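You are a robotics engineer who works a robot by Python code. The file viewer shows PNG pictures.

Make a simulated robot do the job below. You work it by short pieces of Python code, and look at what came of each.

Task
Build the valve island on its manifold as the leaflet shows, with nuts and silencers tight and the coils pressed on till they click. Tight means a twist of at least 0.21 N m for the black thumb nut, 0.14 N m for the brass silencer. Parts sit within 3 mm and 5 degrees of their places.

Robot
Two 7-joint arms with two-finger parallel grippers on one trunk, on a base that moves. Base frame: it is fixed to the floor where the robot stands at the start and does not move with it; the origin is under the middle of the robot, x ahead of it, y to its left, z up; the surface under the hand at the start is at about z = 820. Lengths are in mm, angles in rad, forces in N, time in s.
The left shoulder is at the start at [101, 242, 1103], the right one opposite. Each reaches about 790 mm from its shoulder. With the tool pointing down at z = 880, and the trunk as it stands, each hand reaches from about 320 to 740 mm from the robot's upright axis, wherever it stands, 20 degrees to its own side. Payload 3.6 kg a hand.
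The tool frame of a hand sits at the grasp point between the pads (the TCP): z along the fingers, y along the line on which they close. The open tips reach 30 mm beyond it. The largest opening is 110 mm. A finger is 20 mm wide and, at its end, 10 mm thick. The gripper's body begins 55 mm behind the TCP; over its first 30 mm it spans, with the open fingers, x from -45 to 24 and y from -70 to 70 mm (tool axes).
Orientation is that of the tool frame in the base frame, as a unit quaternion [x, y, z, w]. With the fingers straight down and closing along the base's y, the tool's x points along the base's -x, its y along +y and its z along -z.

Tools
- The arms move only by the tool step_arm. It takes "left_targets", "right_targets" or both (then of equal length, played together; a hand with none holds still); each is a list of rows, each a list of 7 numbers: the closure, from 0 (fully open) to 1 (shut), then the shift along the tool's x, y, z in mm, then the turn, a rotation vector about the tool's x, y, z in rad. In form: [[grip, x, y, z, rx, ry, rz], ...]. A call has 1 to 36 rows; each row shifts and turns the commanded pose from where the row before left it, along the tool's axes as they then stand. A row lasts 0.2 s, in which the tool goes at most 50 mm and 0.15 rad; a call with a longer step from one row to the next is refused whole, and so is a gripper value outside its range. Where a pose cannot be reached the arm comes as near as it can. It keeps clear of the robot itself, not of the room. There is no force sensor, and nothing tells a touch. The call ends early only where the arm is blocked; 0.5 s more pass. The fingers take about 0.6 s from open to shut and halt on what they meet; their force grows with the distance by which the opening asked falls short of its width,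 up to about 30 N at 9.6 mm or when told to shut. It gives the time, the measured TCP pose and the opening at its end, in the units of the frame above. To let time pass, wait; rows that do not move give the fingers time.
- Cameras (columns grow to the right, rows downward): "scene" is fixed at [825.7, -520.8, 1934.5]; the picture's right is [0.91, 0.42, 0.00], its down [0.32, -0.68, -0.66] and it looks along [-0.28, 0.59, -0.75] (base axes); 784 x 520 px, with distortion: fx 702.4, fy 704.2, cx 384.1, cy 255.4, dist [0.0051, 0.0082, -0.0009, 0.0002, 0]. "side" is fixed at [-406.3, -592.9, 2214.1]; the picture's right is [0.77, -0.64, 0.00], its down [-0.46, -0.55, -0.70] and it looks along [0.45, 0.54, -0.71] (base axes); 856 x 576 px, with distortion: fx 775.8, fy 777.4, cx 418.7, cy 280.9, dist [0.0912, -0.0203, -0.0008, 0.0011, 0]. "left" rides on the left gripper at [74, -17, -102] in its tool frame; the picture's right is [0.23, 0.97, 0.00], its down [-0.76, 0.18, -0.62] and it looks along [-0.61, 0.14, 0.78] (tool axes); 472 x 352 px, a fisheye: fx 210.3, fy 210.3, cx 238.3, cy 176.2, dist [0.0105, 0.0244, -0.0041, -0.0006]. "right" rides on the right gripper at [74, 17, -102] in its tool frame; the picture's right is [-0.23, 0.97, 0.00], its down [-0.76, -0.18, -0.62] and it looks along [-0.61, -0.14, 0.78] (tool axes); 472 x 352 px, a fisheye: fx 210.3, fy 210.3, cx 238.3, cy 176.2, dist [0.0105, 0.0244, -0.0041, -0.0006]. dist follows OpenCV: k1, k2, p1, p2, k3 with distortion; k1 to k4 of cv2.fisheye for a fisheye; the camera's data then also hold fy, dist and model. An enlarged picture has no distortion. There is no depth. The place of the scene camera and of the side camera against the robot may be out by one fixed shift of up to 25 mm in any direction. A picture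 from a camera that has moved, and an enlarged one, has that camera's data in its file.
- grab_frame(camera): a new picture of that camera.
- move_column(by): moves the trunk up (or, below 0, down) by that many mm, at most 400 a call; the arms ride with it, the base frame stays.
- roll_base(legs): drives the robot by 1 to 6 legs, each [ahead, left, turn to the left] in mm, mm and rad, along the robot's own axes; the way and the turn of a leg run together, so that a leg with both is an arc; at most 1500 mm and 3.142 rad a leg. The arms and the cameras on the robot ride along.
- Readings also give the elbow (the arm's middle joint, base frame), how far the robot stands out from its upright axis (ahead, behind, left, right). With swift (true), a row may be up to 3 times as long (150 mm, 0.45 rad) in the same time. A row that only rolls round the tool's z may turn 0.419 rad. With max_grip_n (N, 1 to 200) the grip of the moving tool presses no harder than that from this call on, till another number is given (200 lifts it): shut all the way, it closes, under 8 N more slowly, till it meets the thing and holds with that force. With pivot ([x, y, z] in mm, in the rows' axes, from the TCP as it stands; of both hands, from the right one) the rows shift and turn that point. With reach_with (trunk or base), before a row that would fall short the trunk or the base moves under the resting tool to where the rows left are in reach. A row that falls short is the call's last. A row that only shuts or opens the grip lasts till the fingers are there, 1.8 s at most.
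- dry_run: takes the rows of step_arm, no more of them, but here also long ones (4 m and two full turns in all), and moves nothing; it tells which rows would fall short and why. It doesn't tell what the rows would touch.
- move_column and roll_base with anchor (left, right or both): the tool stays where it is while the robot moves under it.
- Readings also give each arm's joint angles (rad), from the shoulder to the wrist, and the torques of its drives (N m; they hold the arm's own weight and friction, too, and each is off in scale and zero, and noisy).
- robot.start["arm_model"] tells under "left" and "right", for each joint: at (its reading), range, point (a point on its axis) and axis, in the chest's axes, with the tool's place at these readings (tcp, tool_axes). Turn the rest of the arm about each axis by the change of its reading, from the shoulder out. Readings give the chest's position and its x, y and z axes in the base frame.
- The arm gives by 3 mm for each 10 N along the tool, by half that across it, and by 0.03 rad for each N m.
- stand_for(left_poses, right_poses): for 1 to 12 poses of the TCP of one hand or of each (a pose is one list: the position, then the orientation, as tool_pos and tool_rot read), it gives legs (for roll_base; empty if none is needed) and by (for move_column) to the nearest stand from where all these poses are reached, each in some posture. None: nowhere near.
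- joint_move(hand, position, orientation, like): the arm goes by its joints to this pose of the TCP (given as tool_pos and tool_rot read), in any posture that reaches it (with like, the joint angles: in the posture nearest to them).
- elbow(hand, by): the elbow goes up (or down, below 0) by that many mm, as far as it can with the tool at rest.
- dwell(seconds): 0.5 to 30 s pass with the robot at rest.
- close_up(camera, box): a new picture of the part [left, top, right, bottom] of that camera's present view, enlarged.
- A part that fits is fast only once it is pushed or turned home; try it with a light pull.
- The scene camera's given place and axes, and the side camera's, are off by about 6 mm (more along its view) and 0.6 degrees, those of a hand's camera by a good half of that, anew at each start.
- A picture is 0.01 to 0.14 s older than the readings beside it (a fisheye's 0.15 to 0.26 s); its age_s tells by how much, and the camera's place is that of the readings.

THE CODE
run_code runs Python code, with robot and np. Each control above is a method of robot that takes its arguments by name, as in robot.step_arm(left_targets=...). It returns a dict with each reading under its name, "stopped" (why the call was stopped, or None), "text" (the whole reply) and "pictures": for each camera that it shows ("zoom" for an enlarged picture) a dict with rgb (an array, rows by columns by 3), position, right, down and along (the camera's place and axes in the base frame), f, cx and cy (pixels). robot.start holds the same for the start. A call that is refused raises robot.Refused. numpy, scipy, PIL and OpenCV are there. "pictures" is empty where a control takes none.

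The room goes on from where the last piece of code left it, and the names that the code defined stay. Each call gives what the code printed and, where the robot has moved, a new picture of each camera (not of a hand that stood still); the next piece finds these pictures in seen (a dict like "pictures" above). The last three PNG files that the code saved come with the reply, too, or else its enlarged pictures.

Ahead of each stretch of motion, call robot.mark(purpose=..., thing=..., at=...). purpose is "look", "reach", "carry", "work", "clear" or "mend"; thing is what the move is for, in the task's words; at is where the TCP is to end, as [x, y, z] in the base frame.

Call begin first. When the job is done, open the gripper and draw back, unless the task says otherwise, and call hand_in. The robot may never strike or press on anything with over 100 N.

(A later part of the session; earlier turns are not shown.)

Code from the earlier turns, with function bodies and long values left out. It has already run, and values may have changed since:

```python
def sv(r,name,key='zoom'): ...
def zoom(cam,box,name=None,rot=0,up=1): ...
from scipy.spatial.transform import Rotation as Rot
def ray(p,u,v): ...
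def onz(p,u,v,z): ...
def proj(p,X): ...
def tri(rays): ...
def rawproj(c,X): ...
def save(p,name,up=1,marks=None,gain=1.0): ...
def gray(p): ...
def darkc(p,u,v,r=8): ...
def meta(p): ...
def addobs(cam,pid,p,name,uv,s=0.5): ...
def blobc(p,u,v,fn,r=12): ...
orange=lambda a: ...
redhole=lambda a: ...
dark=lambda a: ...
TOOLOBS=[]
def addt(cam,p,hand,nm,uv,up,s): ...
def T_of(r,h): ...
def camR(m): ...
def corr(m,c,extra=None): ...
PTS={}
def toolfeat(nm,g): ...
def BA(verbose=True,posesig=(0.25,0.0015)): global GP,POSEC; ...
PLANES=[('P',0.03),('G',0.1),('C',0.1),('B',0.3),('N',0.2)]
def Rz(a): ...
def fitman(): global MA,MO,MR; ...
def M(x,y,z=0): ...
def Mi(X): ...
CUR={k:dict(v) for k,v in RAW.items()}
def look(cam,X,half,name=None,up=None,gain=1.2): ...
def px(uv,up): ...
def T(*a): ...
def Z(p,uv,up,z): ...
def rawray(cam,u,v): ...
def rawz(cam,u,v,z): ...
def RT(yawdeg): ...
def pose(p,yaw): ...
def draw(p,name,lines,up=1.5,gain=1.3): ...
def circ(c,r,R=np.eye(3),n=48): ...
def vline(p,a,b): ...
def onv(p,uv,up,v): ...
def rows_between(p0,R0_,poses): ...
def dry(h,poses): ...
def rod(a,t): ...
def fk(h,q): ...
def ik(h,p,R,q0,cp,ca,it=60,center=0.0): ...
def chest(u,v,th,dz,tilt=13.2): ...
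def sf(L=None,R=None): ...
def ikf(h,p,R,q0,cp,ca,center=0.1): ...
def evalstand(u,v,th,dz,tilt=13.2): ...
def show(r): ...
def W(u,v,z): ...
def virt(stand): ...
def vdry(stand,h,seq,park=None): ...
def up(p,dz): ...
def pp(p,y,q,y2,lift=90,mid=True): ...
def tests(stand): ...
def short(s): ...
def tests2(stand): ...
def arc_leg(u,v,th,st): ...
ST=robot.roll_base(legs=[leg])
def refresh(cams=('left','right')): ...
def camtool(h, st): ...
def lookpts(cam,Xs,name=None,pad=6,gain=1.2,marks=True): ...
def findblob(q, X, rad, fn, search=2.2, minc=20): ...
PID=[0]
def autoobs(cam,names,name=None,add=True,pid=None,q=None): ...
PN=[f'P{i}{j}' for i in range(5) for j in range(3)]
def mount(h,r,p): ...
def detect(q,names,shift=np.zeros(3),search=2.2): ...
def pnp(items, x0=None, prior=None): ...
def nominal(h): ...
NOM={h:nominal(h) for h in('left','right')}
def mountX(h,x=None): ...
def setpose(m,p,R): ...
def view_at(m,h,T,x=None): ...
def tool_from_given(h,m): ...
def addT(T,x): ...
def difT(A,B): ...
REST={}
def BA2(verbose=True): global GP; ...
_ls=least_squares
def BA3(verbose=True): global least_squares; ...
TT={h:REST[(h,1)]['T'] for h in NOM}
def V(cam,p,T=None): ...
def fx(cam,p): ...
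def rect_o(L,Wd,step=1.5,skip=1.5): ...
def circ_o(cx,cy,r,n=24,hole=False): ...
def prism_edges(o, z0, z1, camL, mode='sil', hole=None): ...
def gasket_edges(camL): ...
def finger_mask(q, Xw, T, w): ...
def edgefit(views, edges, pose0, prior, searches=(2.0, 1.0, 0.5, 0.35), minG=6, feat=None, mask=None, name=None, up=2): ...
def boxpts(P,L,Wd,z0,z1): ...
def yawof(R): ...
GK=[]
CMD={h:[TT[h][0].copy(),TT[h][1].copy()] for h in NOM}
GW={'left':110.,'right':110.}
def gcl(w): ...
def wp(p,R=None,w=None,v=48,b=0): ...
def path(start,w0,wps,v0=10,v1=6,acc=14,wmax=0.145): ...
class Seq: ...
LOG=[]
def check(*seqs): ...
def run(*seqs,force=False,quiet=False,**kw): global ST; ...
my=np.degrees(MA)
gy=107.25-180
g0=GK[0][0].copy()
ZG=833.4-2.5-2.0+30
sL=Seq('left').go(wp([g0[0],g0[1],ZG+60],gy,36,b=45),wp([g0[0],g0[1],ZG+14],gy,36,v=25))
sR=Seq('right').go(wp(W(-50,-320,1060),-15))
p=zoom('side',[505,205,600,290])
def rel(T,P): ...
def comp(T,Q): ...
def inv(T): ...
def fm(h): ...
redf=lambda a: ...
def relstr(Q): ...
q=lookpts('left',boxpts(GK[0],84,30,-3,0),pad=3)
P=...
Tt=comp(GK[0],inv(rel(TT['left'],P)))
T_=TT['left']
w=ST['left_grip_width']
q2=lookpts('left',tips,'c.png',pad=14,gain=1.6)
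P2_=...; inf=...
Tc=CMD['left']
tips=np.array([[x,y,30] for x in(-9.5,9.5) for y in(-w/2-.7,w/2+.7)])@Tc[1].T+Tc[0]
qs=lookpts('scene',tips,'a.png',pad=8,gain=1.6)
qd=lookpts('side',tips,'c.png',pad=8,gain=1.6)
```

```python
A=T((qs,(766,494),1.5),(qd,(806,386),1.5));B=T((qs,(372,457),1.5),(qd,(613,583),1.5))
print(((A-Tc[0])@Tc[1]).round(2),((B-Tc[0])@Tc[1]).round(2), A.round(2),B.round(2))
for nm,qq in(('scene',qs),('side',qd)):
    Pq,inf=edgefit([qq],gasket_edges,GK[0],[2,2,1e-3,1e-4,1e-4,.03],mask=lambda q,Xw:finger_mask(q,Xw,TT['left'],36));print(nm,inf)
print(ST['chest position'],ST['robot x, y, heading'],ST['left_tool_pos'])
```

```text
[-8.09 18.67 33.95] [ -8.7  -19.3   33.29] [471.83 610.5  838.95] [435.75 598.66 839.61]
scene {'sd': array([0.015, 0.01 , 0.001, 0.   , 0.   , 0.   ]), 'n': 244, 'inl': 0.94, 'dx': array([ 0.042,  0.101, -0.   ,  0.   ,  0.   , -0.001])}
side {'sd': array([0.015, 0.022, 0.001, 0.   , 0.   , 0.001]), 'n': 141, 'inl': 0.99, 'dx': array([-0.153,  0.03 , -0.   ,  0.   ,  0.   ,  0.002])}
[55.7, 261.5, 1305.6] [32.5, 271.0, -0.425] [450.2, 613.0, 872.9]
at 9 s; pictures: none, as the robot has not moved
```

```python
rg=lambda a:a[...,0]-a[...,1]
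def pseudo(cam,pid,i,mask=None,P0=None):
    q=lookpts(cam,boxpts(GK[i] if P0 is None else P0,84,30,-3,0),pad=3)
    P,inf=edgefit([q],gasket_edges,GK[i] if P0 is None else P0,[3,3,3,.01,.01,.03],searches=(2.5,1.5,.7,.4,.3),feat=rg,minG=2,mask=mask)
    print(cam,i,inf['n'],inf['inl'],inf['dx'])
    if inf['inl']<.8: return
    for k,c in enumerate([[-30,-9,0],[-30,9,0],[30,-9,0],[30,9,0]]):
        n=f'K{i}{k}';addobs(cam,pid,q['raw'],n,proj(q,P[0]+P[1]@c),0.4)
        if n not in PTS: PTS[n]=GK[i][0]+GK[i][1]@c
TT['left']=comp(GK[0],inv(rel(TT['left'],P2_)))
pid=PID[0];REST[('left',pid)]['T']=TT['left']
fmw=lambda q,Xw:finger_mask(q,Xw,TT['left'],36)
for i in(0,2,3):
    for cam in('left','scene','side'):
        if cam=='scene' and i==3: continue
        pseudo(cam,pid if cam=='left' else 0,i,fmw)
def addt2(cam,q,hand,pid,nm,uv,up,s): TOOLOBS.append((cam,pid,meta(q['raw']),hand,nm,(uv[0]+.5)/up-.5,(uv[1]+.5)/up-.5,s))
for nm,uv in {'t-n36.2':(203,303),'t+n36.2':(781,425),'t+f36.2':(692,683)}.items(): addt2('left',q2,'left',pid,nm,uv,2,1.5)
for nm,uv in {'t-f36.2':(372,457),'t+f36.2':(766,494)}.items(): addt2('scene',qs,'left',pid,nm,uv,1.5,1.5)
for nm,uv in {'t-f36.2':(613,583),'t+f36.2':(806,386),'t+n36.2':(667,323)}.items(): addt2('side',qd,'left',pid,nm,uv,1.5,2)
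def toolfeat(nm,g):
    sg=1 if nm[1]=='+' else -1
    if nm[0]=='s': return np.array([g[0],sg*(g[1] if nm[2]=='a' else g[2]),g[3]])
    w=float(nm[3:]) if len(nm)>3 else 110.1
    return np.array([g[4] if nm[2]=='n' else -g[4],sg*(w/2+.7+(g[5]-55.1)*2),g[6]])
PLANES.append(('K',0.1))
o=autoobs('right',PN[6:],add=False)
inf=BA3();print(inf[-9:])
```

```text
left 0 250 0.95 [-0.    -0.017  0.032 -0.001  0.     0.   ]
scene 0 248 0.98 [ 1.819  0.115 -1.6    0.001  0.    -0.   ]
side 0 142 1.0 [ 1.098 -1.686 -1.94   0.006 -0.003  0.003]
left 2 244 0.96 [ 0.309 -0.052  0.349  0.005 -0.004  0.001]
scene 2 248 0.98 [ 5.255 -0.281 -4.774  0.001 -0.003  0.001]
side 2 170 0.98 [ 0.516 -0.901 -1.016  0.007  0.     0.001]
left 3 242 0.96 [ 0.372  0.002  0.656  0.002 -0.004 -0.   ]
side 3 175 0.99 [ 1.046 -1.606 -1.643  0.006 -0.001  0.002]
right 8 of 9 mean off (u,v) [-0.13 -0.76] sd [0.03 0.05]
left [-4.37 -1.44  6.68] [-0.28 -0.2   0.25] sd [0.2  0.16 0.38] [0.06 0.07 0.06]
right [ 3.99  3.04 -3.25] [-0.05  0.08  0.01] sd [0.27 0.18 0.4 ] [0.09 0.08 0.07]
scene [ 5.24 -2.46 14.39] [ 0.27 -0.01  0.16] sd [1.76 1.82 1.77] [0.07 0.06 0.06]
side [-13.08   2.18  12.65] [ 0.28 -0.12 -0.07] sd [1.87 1.31 1.9 ] [0.04 0.06 0.06]
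grip [ 23.51  25.13  45.8  -64.01   9.76  55.17  29.98] cost 48.9 MO [384.83 230.32 851.29] 13.656 pitch 38.00080569985269
('left', 0) true-read [ 0.3374  0.195   0.1757 -0.0004  0.0004 -0.0006] true-given [-0.0069  0.1826  0.2618  0.0013 -0.0012 -0.0003]
('left', 1) true-read [-0.1707 -0.4525 -0.5222  0.      0.0005  0.0016] true-given [-0.7515 -2.5132  1.6054 -0.0013  0.0003 -0.0015]
('right', 0) true-read [-0.3364  0.4036  0.1749  0.0019 -0.0013 -0.0012] true-given [ 1.9009  0.9084 -0.1378 -0.0006  0.0014 -0.0003]
('right', 1) true-read [-0.8639  0.1695  0.0392 -0.0005 -0.0003  0.0011] true-given [ 1.1631 -0.6031 -0.1648  0.      0.     -0.0013]
('left', 2) true-read [ 0.0885  0.5086 -1.1735 -0.0002 -0.0009 -0.0008] true-given [-0.7693  0.1485  0.0058 -0.      0.0005  0.0014]
[('left', 1, 15, np.float64(0.06)), ('left', 2, 4, np.float64(0.06)), ('scene', 0, 4, np.float64(0.08)), ('side', 0, 4, np.float64(0.1)), ('left', 2, 4, np.float64(0.08)), ('scene', 0, 4, np.float64(0.06)), ('side', 0, 4, np.float64(0.08)), ('left', 2, 4, np.float64(0.03)), ('side', 0, 4, np.float64(0.04))]
at 9 s; pictures: 182_zoom.png, 183_zoom.png, 184_zoom.png
```

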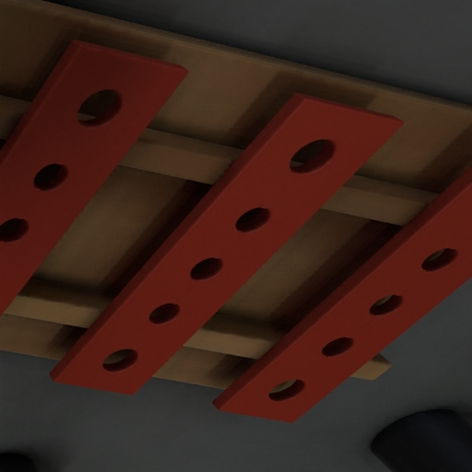

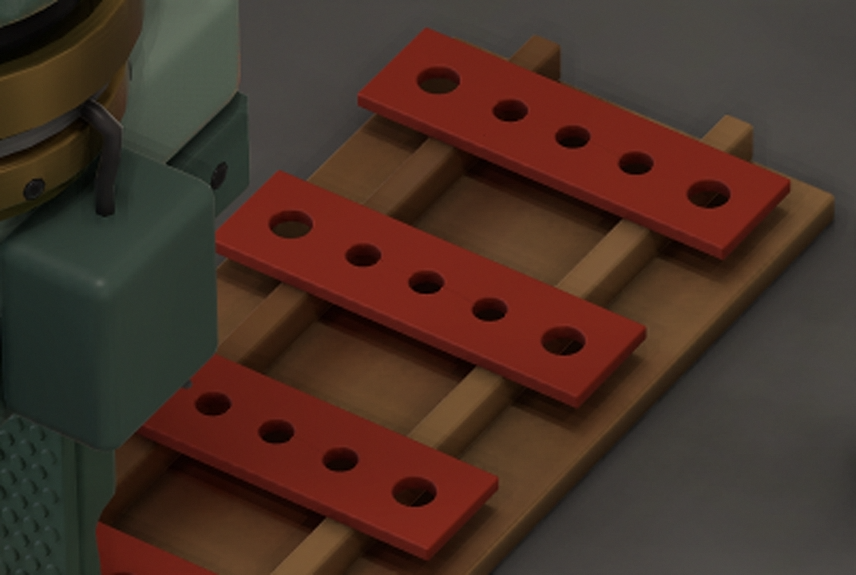

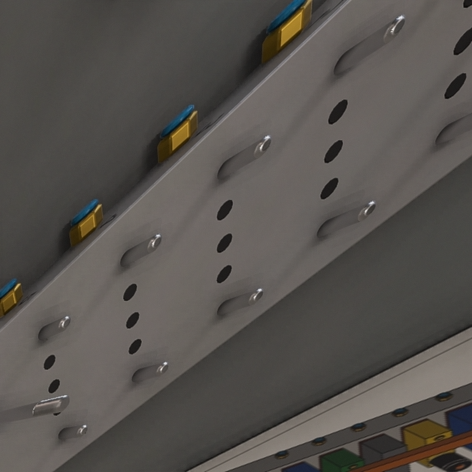

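```python
def kpose(i):
    c=np.array([PTS[f'K{i}{k}'] for k in range(4)]);d=c[2]+c[3]-c[0]-c[1];return c.mean(0),Rz(np.arctan2(d[1],d[0]))
K0,K2,K3=kpose(0),kpose(2),kpose(3)
GK=[(K0[0]+(K3[0]-K0[0])*i/3,K0[1]) for i in range(5)]
print([g_[0].round(2) for g_ in GK],K2[0].round(2),yawof(K0[1]))
my=np.degrees(MA);ym=my-180
TT['left']=REST[('left',PID[0])]['T']
OFF={'left':difT(TT['left'],CMD['left']),'right':np.zeros(6)};print(OFF['left'].round(4))
def aim(h,p,R):
    R=RT(R) if np.isscalar(R) else R
    return np.array(p,float)-OFF[h][:3],Rot.from_rotvec(-OFF[h][3:]).as_matrix()@R
gy=yawof(K0[1])-180;ZG=GK[0][0][2]-4.7+30
pg,Rg=aim('left',np.r_[GK[0][0][:2],ZG],gy)
run(Seq('left').go(wp(pg,Rg,v=8),v0=6,v1=4).wait().grip(14))
SV=[76,38,0,-76+38,-76]
def hoverG(i): return M(0,SV[i],15.5+6+30-2.2)
ph,Rh=aim('left',hoverG(4),ym)
s=Seq('left').go(wp(up(pg,22),v=20,b=10),wp(W(130,330,950),b=40,R=gy-12),wp(W(12,90,966),ym+8,b=50),wp(np.r_[ph[:2],945],Rh,b=28),wp(ph,Rh,v=25))
robot.mark(purpose='carry',thing='gasket',at=list(M(0,-76,30.5)))
run(s)
```

```text
[array([450.76, 612.27, 835.76]), array([494.74, 625.91, 835.76]), array([538.73, 639.55, 835.76]), array([582.71, 653.19, 835.76]), array([626.69, 666.83, 835.75])] [538.72 639.56 835.74] 107.23143919659628
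[-1.315   0.8179 -1.1735 -0.0018  0.0003 -0.0037]
left 4 rows t 9.9 uvz [155.3 354.5 862.2] read-cmd [0.9 0.7 1.1] [-0.19  0.08  0.13] given-cmd [ 0.3  1.1 -0.5] w 20.6
   q [ 0.22  1.54 -1.06  1.89  1.38 -0.87 -0.08] tq [ 3.78 13.66  4.84  0.92 -0.02  0.02 -0.01] elb [  62.  519. 1273.]
left 18 rows t 14.1 uvz [  1.1 -77.1 901.8] read-cmd [-1.5 -1.6  0.7] [ 0.15 -0.18 -0.08] given-cmd [-0.8 -1.  -0.8] w 21.2
   q [ 0.76  0.28 -1.17  1.67  1.47 -2.11 -0.59] tq [10.56 -1.46  5.61  4.32 -0.03  0.11 -0.02] elb [  51.  204. 1080.]
at 14 s; pictures: scene, left, side
```

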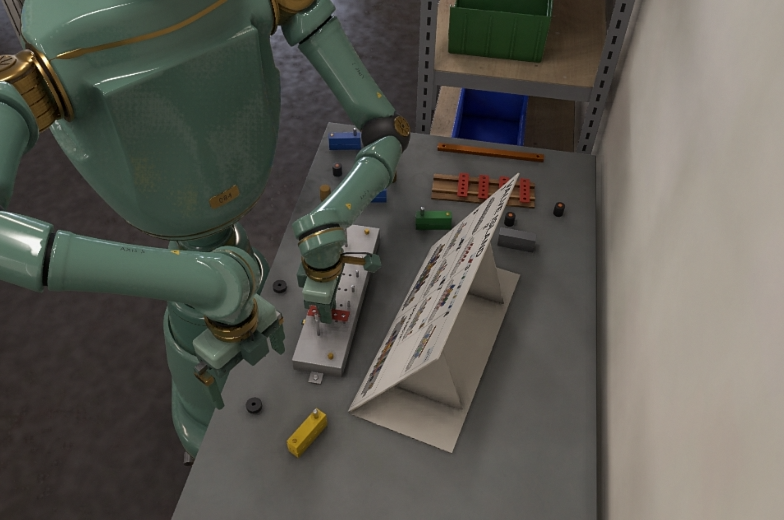

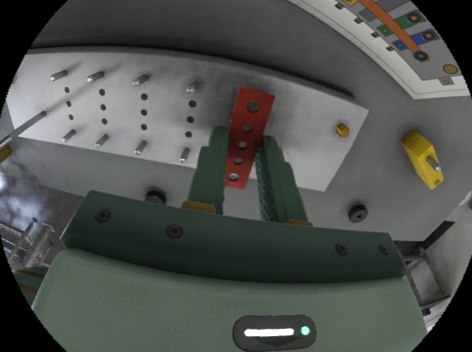

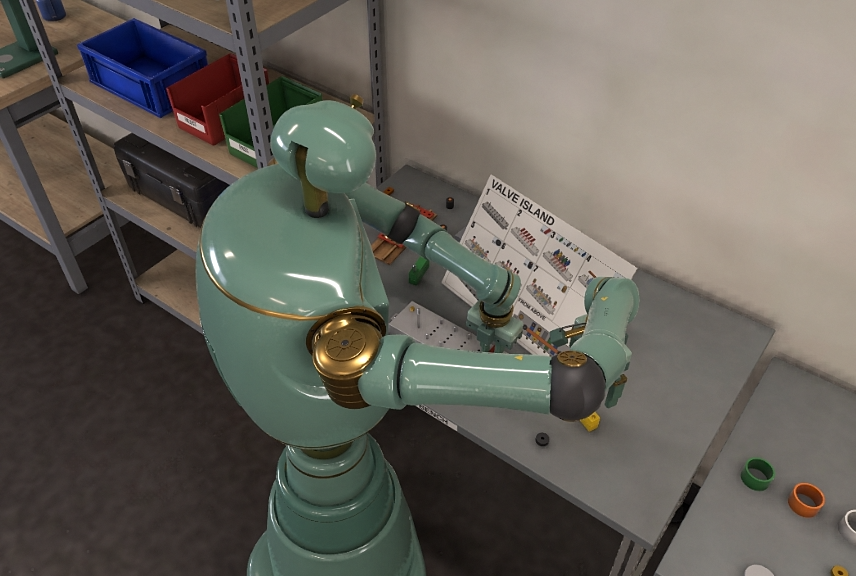

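```python
def solveT(h,items,T0_,prior=(1.2,1.2,1.2,.003,.003,.003)):
    prior=np.array(prior)
    def f(x):
        T_=addT(T0_,x);return np.concatenate([(proj(view_at(q,h,T_),np.array([PTS[n] for n in d]))-np.array(list(d.values()))).ravel()/0.4 for q,d in items if d]+[x/prior])
    s=_ls(f,np.zeros(6),x_scale=prior,loss='soft_l1');sd=np.sqrt(np.diag(np.linalg.inv(s.jac.T@s.jac)))
    return addT(T0_,s.x),sd,np.sqrt((s.fun[:-6]**2).mean())*.4
def locate(h,groups,name=None,add=True):
    items=[]
    for k,names in enumerate(groups):
        q=lookpts(h,[PTS[n] for n in names],name if k==0 else None,pad=14);d=detect(q,names,search=2.1);items.append((q,d))
    n=sum(len(d) for _,d in items)
    if n<3: print('locate: too few',n);return
    T_,sd,e=solveT(h,items,TT[h]);TT[h]=T_;pid=max(k[1] for k in REST if k[0]==h);REST[(h,pid)]['T']=T_
    if add:
        for q,d in items:
            for nm,uv in d.items(): addobs(h,pid,q['raw'],nm,uv,0.5)
    o=difT(T_,CMD[h]);OFF[h]=o
    [l for l in LOG if l['h']==h][-1]['true']=T_
    print('locate',h,n,'pts rms %.2f'%e,'true-cmd uvz',(o[:3]@MR).round(2),'deg',np.degrees(o[3:]@MR).round(2),'sd',sd[:3].round(2),np.degrees(sd[3:]).round(2))
def stn(*ii): return [f'P{i}{j}' for i in ii for j in range(3)]
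locate('left',[stn(2,3),stn(0,1)],'a.png')
FL=np.diag([1,-1,-1.])
def mstr(P): return 'uvz %s ypr %s'%(Mi(P[0]).round(2),Rot.from_matrix(MR.T@P[1]).as_euler('ZYX',degrees=True).round(2))
def fit_held_gasket(names=None,scene=True):
    P0=comp(TT['left'],(np.array([0,0,25.3]),FL))
    q=lookpts('left',boxpts(P0,84,30,-3,0),pad=3)
    P,inf=edgefit([q],gasket_edges,P0,[3,1,1.5,.02,.02,.02],searches=(2.5,1.5,.7,.4,.3),feat=rg,minG=2,mask=fm('left'),name=names and names[0])
    print('hand',inf['n'],inf['inl'],'in tool',relstr(rel(TT['left'],P)),'|',mstr(P))
    if scene:
        qs=lookpts('scene',boxpts(P,84,30,-3,0),pad=4)
        P,inf=edgefit([qs,q],gasket_edges,P,[3,1,1.5,.02,.02,.02],searches=(1.,.7,.4,.3),feat=rg,minG=2,mask=lambda q,Xw:finger_mask(q,Xw,TT['left'],21),name=names and names[1:])
        print('both',inf['n'],inf['inl'],'in tool',relstr(rel(TT['left'],P)),'|',mstr(P))
    return P
Pg=fit_held_gasket(['b.png','c.png'])
```

```text
locate left 11 pts rms 0.08 true-cmd uvz [-1.64 -1.35  0.51] deg [ 0.15 -0.11 -0.19] sd [0.15 0.07 0.23] [0.08 0.12 0.04]
hand 197 0.97 in tool pos [ 0.44 -0.01 26.17] ypr [ 0.15 -0.29  0.24] | uvz [ -0.05 -78.33  24.81] ypr [-0.13  0.14  0.49]
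both 313 0.96 in tool pos [ 0.58 -0.11 25.84] ypr [ 0.1   0.04 -0.87] | uvz [  0.09 -78.24  25.15] ypr [-0.08 -0.19 -0.62]
at 14 s; pictures: a.png, b.png, c.png
```

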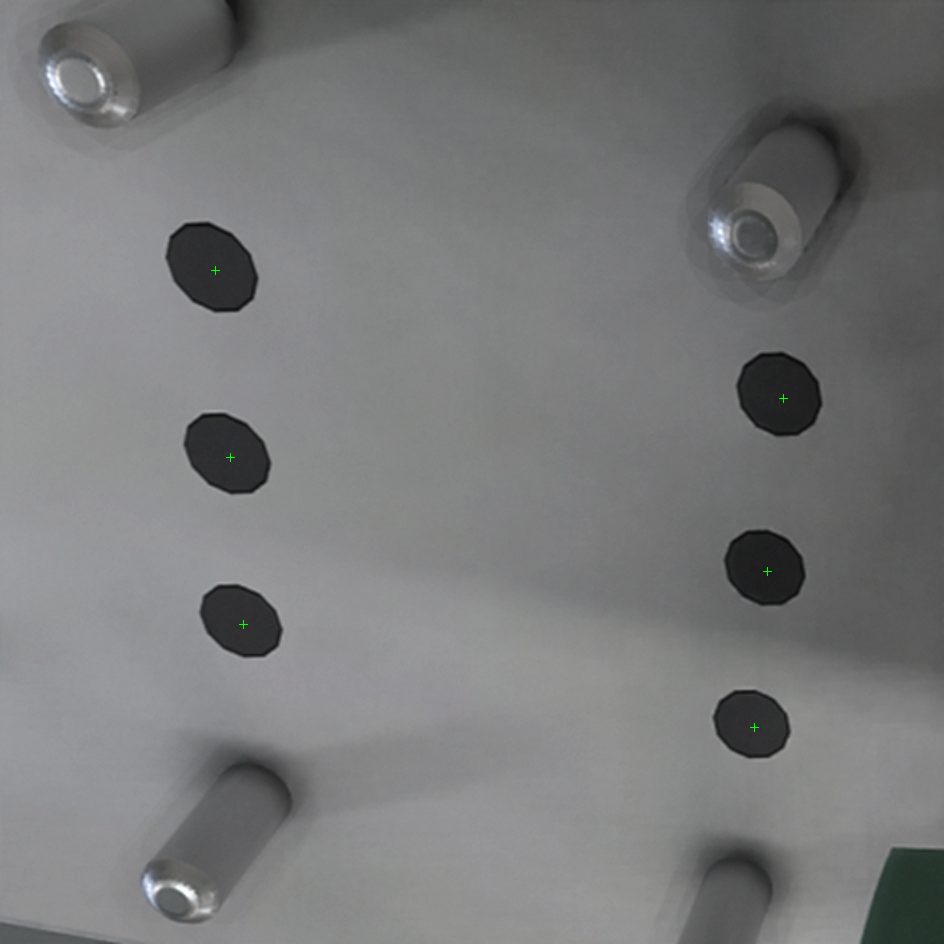

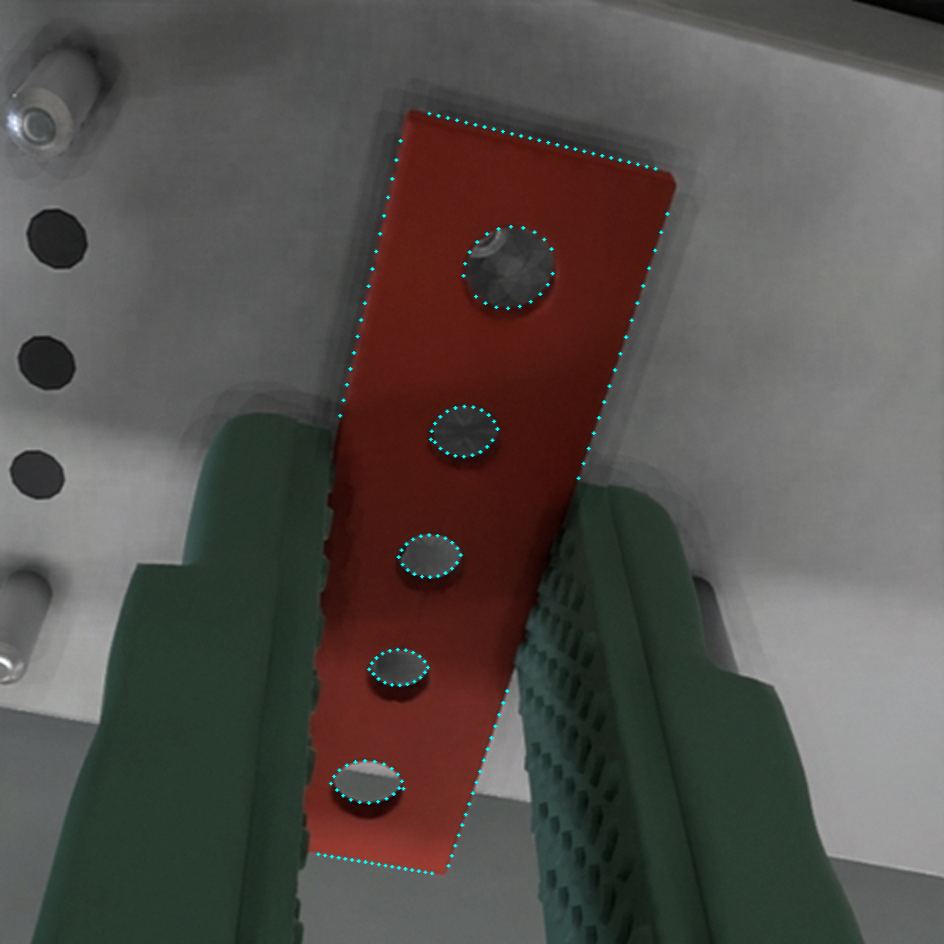

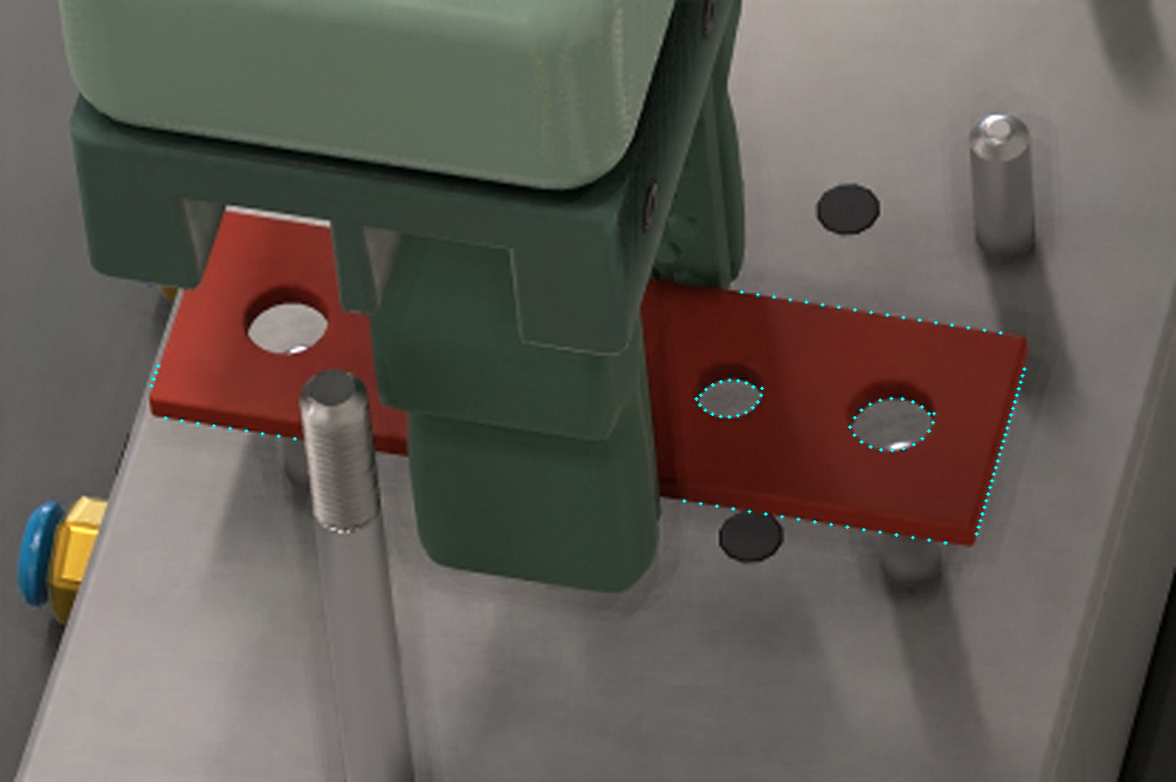

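```python
def goal_from(h,P,target,rot='yaw'):
    """commanded pose that brings the held part from pose P to pose target"""
    Q=rel(TT[h],P)
    if rot=='yaw': dR=Rz(np.radians((yawof(target[1])-yawof(P[1])+180)%360-180))
    elif rot=='none': dR=np.eye(3)
    else: dR=target[1]@P[1].T
    Rt=dR@TT[h][1];pt=target[0]-Rt@Q[0]
    return CMD[h][0]+(pt-TT[h][0]),dR@CMD[h][1]
def lowerG(i,Pg):
    Q=rel(TT['left'],Pg);ztop=(30-Q[0][2])+0.6
    pd,Rd=goal_from('left',Pg,(M(0,SV[i],ztop),MR))
    p0=CMD['left'][0];print('shift uvz',((pd-p0)@MR).round(2))
    robot.mark(purpose='carry',thing='gasket',at=list(pd))
    run(Seq('left').go(wp(np.r_[pd[:2],p0[2]-2.5],Rd,v=4,b=1.5),wp(pd,Rd,v=6),v0=4,v1=4))
lowerG(4,Pg)
locate('left',[stn(2,3),stn(0,1)])
def fit_seated(i,name=None,cams=('left',),z=3.5):
    P0=(M(0,SV[i],z),MR);vs_=[lookpts(c,boxpts(P0,84,30,-3,0),pad=3) for c in cams]
    P,inf=edgefit(vs_,gasket_edges,P0,[2,1,2,.02,.02,.02],searches=(2.,1.2,.7,.4,.3),feat=rg,minG=2,mask=lambda q,Xw:finger_mask(q,Xw,TT['left'],ST['left_grip_width']),name=name)
    print('gasket',i,inf['n'],inf['inl'],mstr(P),'in tool',relstr(rel(TT['left'],P)));return P
P=fit_seated(4,['a.png','b.png'],('left','scene'))
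```

```text
shift uvz [ -0.09   2.24 -20.38]
left 4 rows t 15.2 uvz [  1.  -74.9 881.4] read-cmd [-0.2 -1.5  1.1] [ 0.03 -0.08 -0.17] given-cmd [-0.6 -0.5 -0.7] w 21.2
   q [ 0.73  0.28 -1.18  1.63  1.4  -2.04 -0.66] tq [10.49 -2.22  4.8   3.31 -0.15  0.06 -0.07] elb [  44.  211. 1071.]
locate left 11 pts rms 0.07 true-cmd uvz [-0.71 -0.38  0.56] deg [ 0.09 -0.06 -0.21] sd [0.12 0.04 0.19] [0.07 0.12 0.04]
gasket 4 289 0.94 uvz [  0.85 -75.1    4.62] ypr [-0.07 -0.01 -0.36] in tool pos [ 0.52 -0.05 26.03] ypr [ 0.14 -0.09 -0.55]
at 15 s; pictures: scene, left, side, a.png, b.png
```

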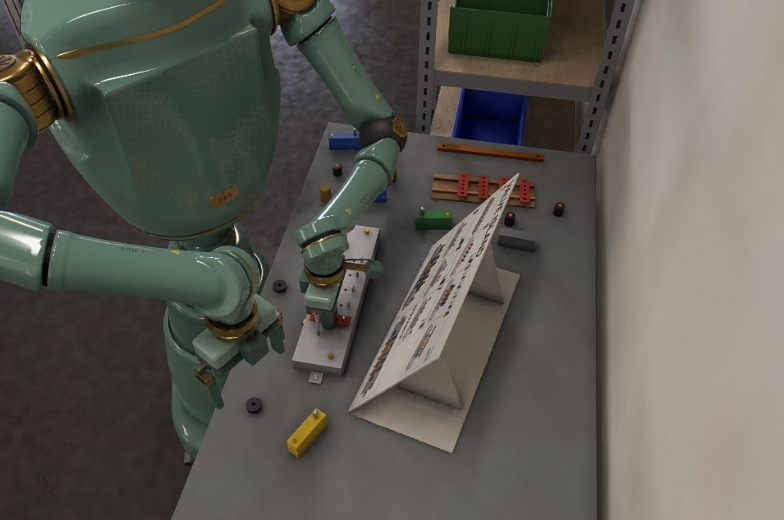

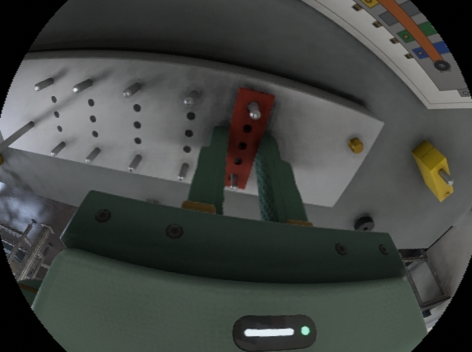

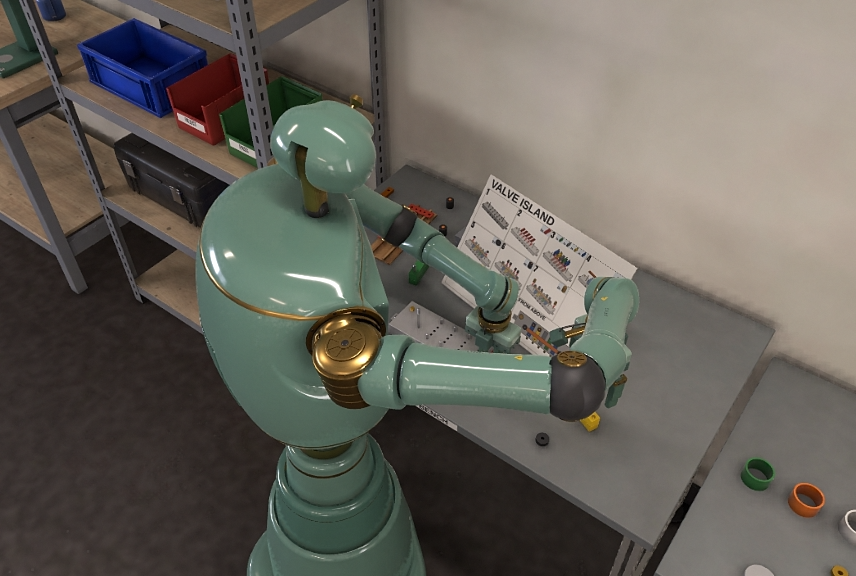

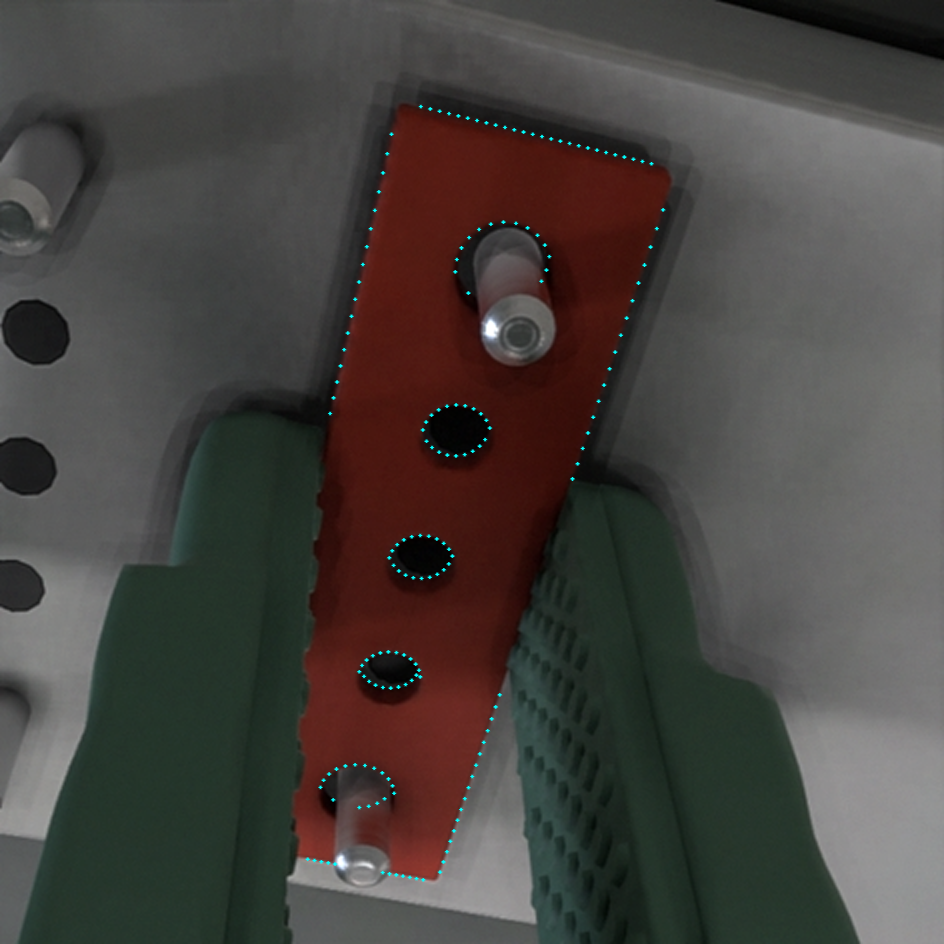

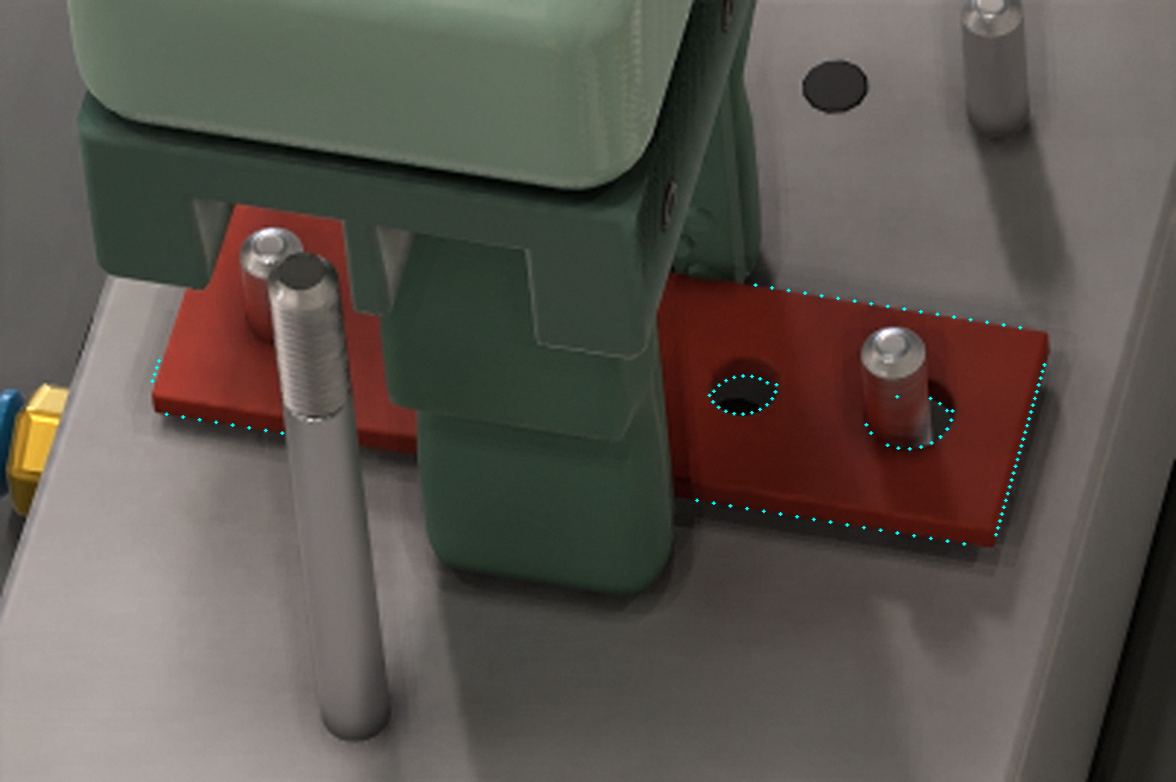

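```python
OFFR=np.array([-1.15,0.3,-0.5,-0.0018,0.0003,-0.0035])     # true minus commanded at the rack
OFFM=np.r_[MR@[-1.0,-0.7,0.55],MR@np.radians([0.1,-0.08,-0.2])]  # at the manifold
def aimo(o,p,R):
    R=RT(R) if np.isscalar(R) else R
    return np.array(p,float)-o[:3],Rot.from_rotvec(-o[3:]).as_matrix()@R
def release(h,w,thing):
    robot.mark(purpose='clear',thing=thing,at=list(map(float,CMD[h][0])))
    run(Seq(h).grip(w),quiet=True)
def fetchG(k):
    pg,Rg=aimo(OFFR,np.r_[GK[k][0][:2],ZG],gy);p0=CMD['left'][0];u,v=Mi(pg)[:2]
    wps=[wp(np.r_[p0[:2],935],v=28,b=22,w=28)]
    wps+=[wp(W(22,105,968),ym+10,32,b=50)] if Mi(p0)[1]<30 else [wp(W(45,135,962),ym+12,32,b=30)]
    if u>230: wps+=[wp(W(u-110,290,955),gy-25,36,b=60)]
    wps+=[wp(np.r_[pg[:2],915],Rg,36,b=35),wp(pg,Rg,36,v=22)]
    robot.mark(purpose='reach',thing='gasket',at=list(map(float,pg)))
    run(Seq('left').go(*wps,v1=5).wait().grip(14))
def carryG(i):
    p0=CMD['left'][0];u,v=Mi(p0)[:2];ph,Rh=aimo(OFFM,hoverG(i),ym)
    wps=[wp(up(p0,35),v=22,b=20)]
    if u>230: wps+=[wp(W(u-110,290,950),gy-25,b=60)]
    if i>=2: wps+=[wp(W(15,95,966),ym+8,b=50),wp(np.r_[ph[:2],942],Rh,b=26)]
    else: wps+=[wp(W(50,150,966),ym+12,b=40),wp(np.r_[ph[:2],950],Rh,b=24)]
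    wps+=[wp(ph,Rh,v=22)]
    robot.mark(purpose='carry',thing='gasket',at=list(map(float,M(0,SV[i],30.5))))
    run(Seq('left').go(*wps))
release('left',28,'gasket')
P=fit_seated(4,None,('left','scene'),z=2.5)
fetchG(1)
assert 18<ST['left_grip_width']<23
carryG(3)
locate('left',[stn(1,2),stn(0)])
Pg=fit_held_gasket(['b.png','c.png'])
```

```text
gasket 4 341 0.82 uvz [  0.91 -76.14   3.21] ypr [ 0.08 -0.61 -0.01] in tool pos [ 0.29  0.67 27.36] ypr [-0.04  0.61 -0.14]
left 21 rows t 21.1 uvz [201.2 357.9 861.6] read-cmd [-0.1 -0.8 -0.8] [-0.01 -0.05  0.13] given-cmd [-0.4 -0.1 -0.9] w 21.1
   q [ 0.21  1.47 -0.92  1.72  1.54 -0.96 -0.26] tq [ 4.84 14.    5.6   0.6  -0.07  0.04  0.03] elb [  63.  515. 1253.]
left 18 rows t 25.3 uvz [  1.  -37.3 900. ] read-cmd [-0.5 -0.7 -0.3] [-0.01  0.05  0.17] given-cmd [ 0.  -1.5 -1.3] w 21.1
   q [ 0.7   0.39 -1.15  1.82  1.47 -2.12 -0.57] tq [ 9.95 -0.34  5.27  4.2   0.    0.05  0.  ] elb [  55.  244. 1072.]
locate left 8 pts rms 0.08 true-cmd uvz [-0.74 -0.88 -0.64] deg [-0.05  0.05  0.14] sd [0.14 0.09 0.23] [0.1  0.12 0.05]
hand 197 0.95 in tool pos [ 0.54  0.01 24.95] ypr [ 0.06 -0.22  0.88] | uvz [  0.74 -38.26  23.16] ypr [0.28 0.35 0.73]
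both 326 0.96 in tool pos [ 0.8  -0.1  24.43] ypr [ 0.05  0.21 -0.15] | uvz [  1.   -38.14  23.67] ypr [ 0.29 -0.07 -0.29]
at 25 s; pictures: scene, left, side, b.png, c.png
```

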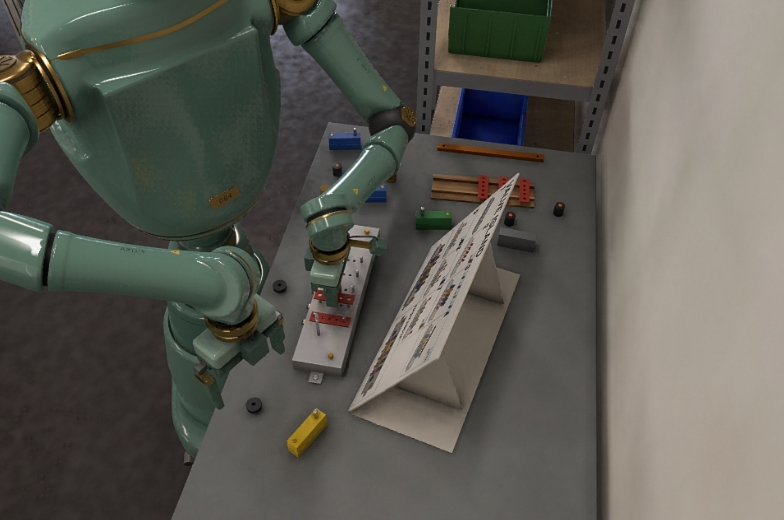

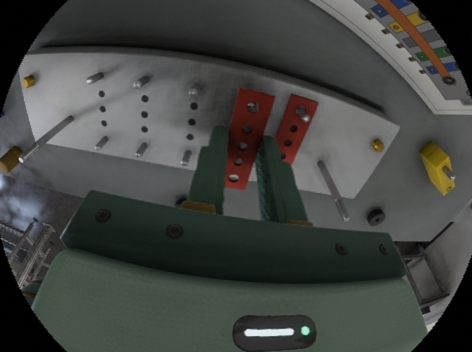

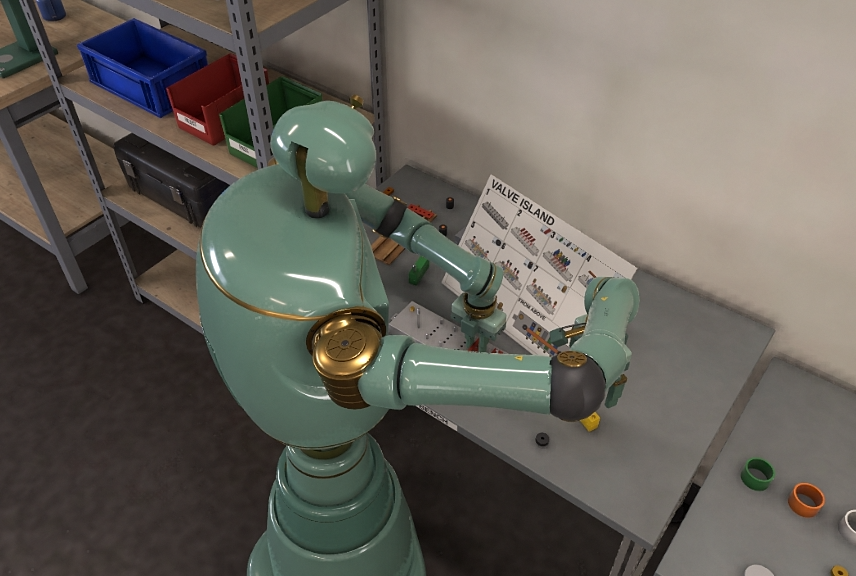

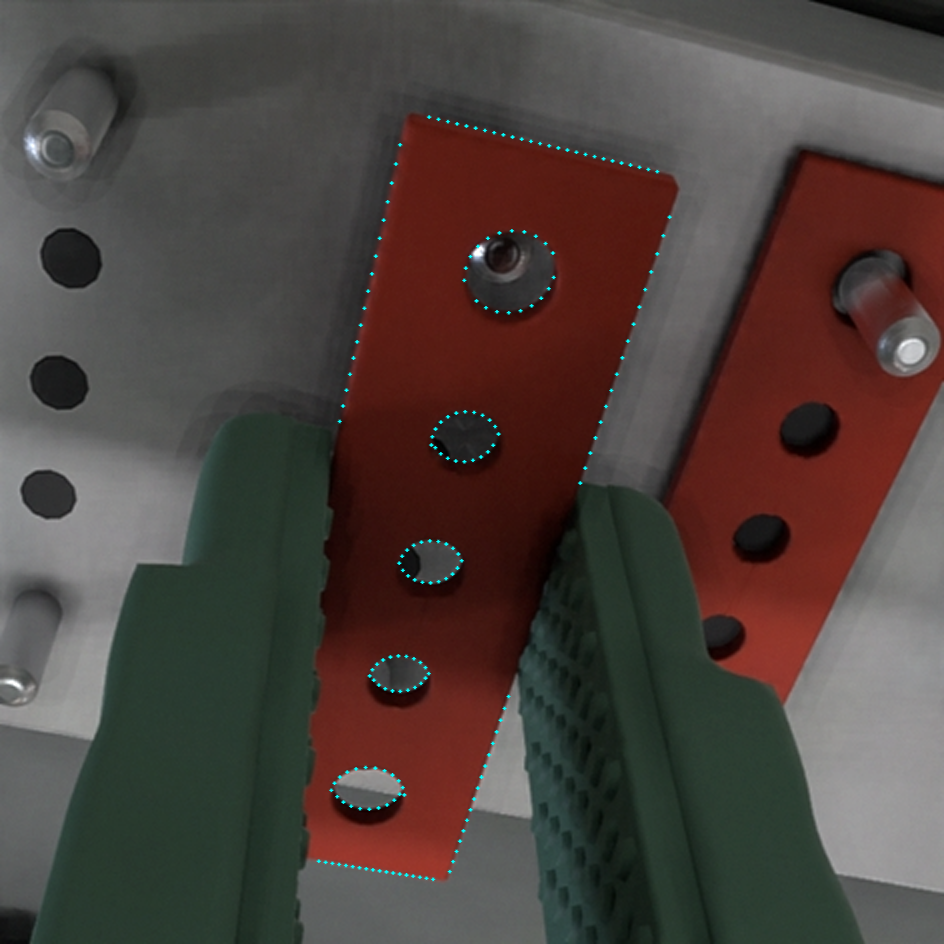

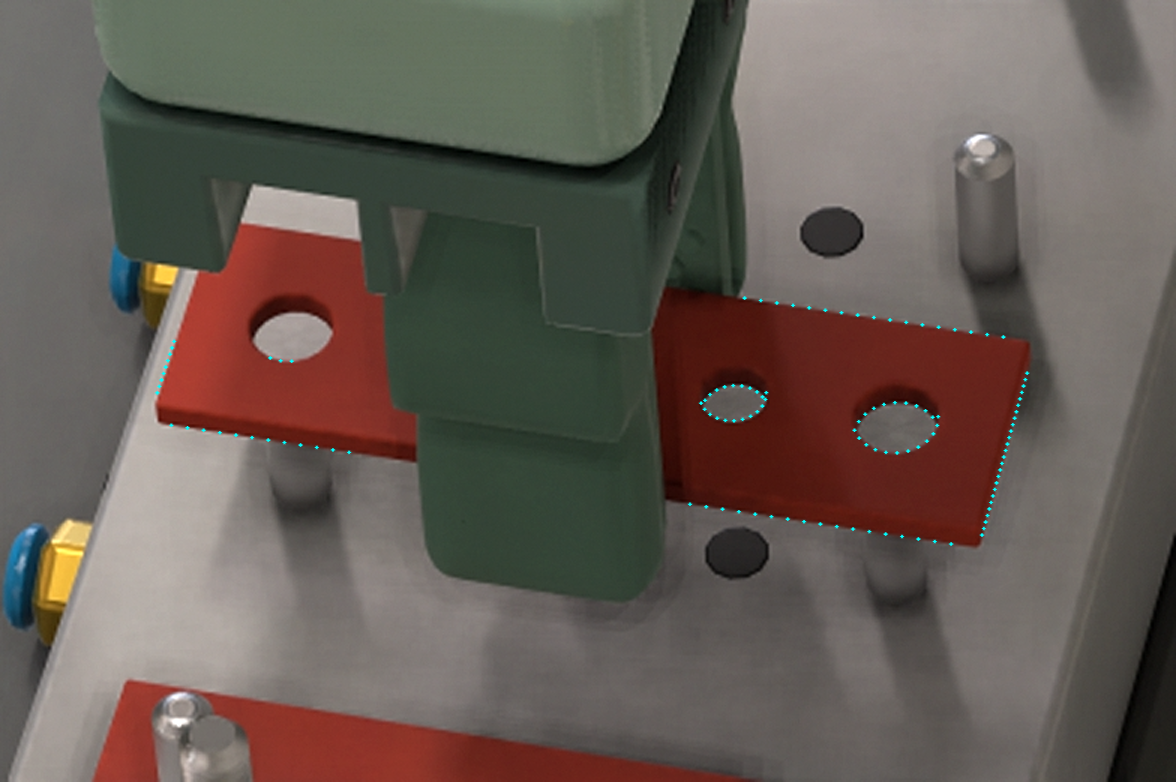

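```python
P=fit_seated(4,['a.png','c.png'],('left','scene'),z=2.5)
def meanoff(h,n=6):
    L=[difT(l['true'],l['cmd']) for l in LOG if l['h']==h and 'true' in l][-n:];return np.mean(L,0)
def goal_from(h,P,target,rot='yaw',mix=0.5):
    Q=rel(TT[h],P)
    if rot=='yaw': dR=Rz(np.radians((yawof(target[1])-yawof(P[1])+180)%360-180))
    elif rot=='none': dR=np.eye(3)
    else: dR=target[1]@P[1].T
    Rt=dR@TT[h][1];pt=target[0]-Rt@Q[0]
    o=difT(TT[h],CMD[h])*(1-mix)+meanoff(h)*mix
    return aimo(o,pt,Rt)
def lowerG(i,Pg,clear=0.9):
    Q=rel(TT['left'],Pg);ztop=(30-Q[0][2])+clear
    pd,Rd=goal_from('left',Pg,(M(0,SV[i],ztop),MR))
    p0=CMD['left'][0];print('shift uvz',((pd-p0)@MR).round(2))
    robot.mark(purpose='carry',thing='gasket',at=list(pd))
    run(Seq('left').go(wp(np.r_[pd[:2],p0[2]-2.5],Rd,v=4,b=1.5),wp(pd,Rd,v=6),v0=4,v1=4))
lowerG(3,Pg)
locate('left',[stn(1,2),stn(0)])
P=fit_seated(3,['b.png'],('left','scene'),z=6)
```

```text
gasket 4 348 0.8 uvz [  0.62 -75.32   2.43] ypr [-0.32 -0.41 -0.44] in tool pos [ 0.25 37.02 45.77] ypr [ 0.66  0.55 -0.29]
shift uvz [ -0.86   0.14 -17.6 ]
left 4 rows t 26.6 uvz [  0.1 -37.2 882.4] read-cmd [-0.3 -2.1  1.1] [-0.07  0.11 -0.13] given-cmd [ 0.9 -0.6 -0.5] w 21.1
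   q [ 0.67  0.38 -1.15  1.78  1.4  -2.06 -0.63] tq [ 9.78 -0.6   5.27  4.65 -0.12  0.05  0.  ] elb [  52.  249. 1065.]
locate left 8 pts rms 0.10 true-cmd uvz [-0.37 -1.68  0.46] deg [ 0.07  0.12 -0.07] sd [0.13 0.06 0.21] [0.1  0.11 0.05]
gasket 3 254 0.93 uvz [  0.23 -38.9    6.71] ypr [-0.05  0.32 -0.21] in tool pos [ 0.57  0.02 24.91] ypr [ 0.   -0.08 -0.12]
at 27 s; pictures: scene, left, side, a.png, c.png, b.png
```

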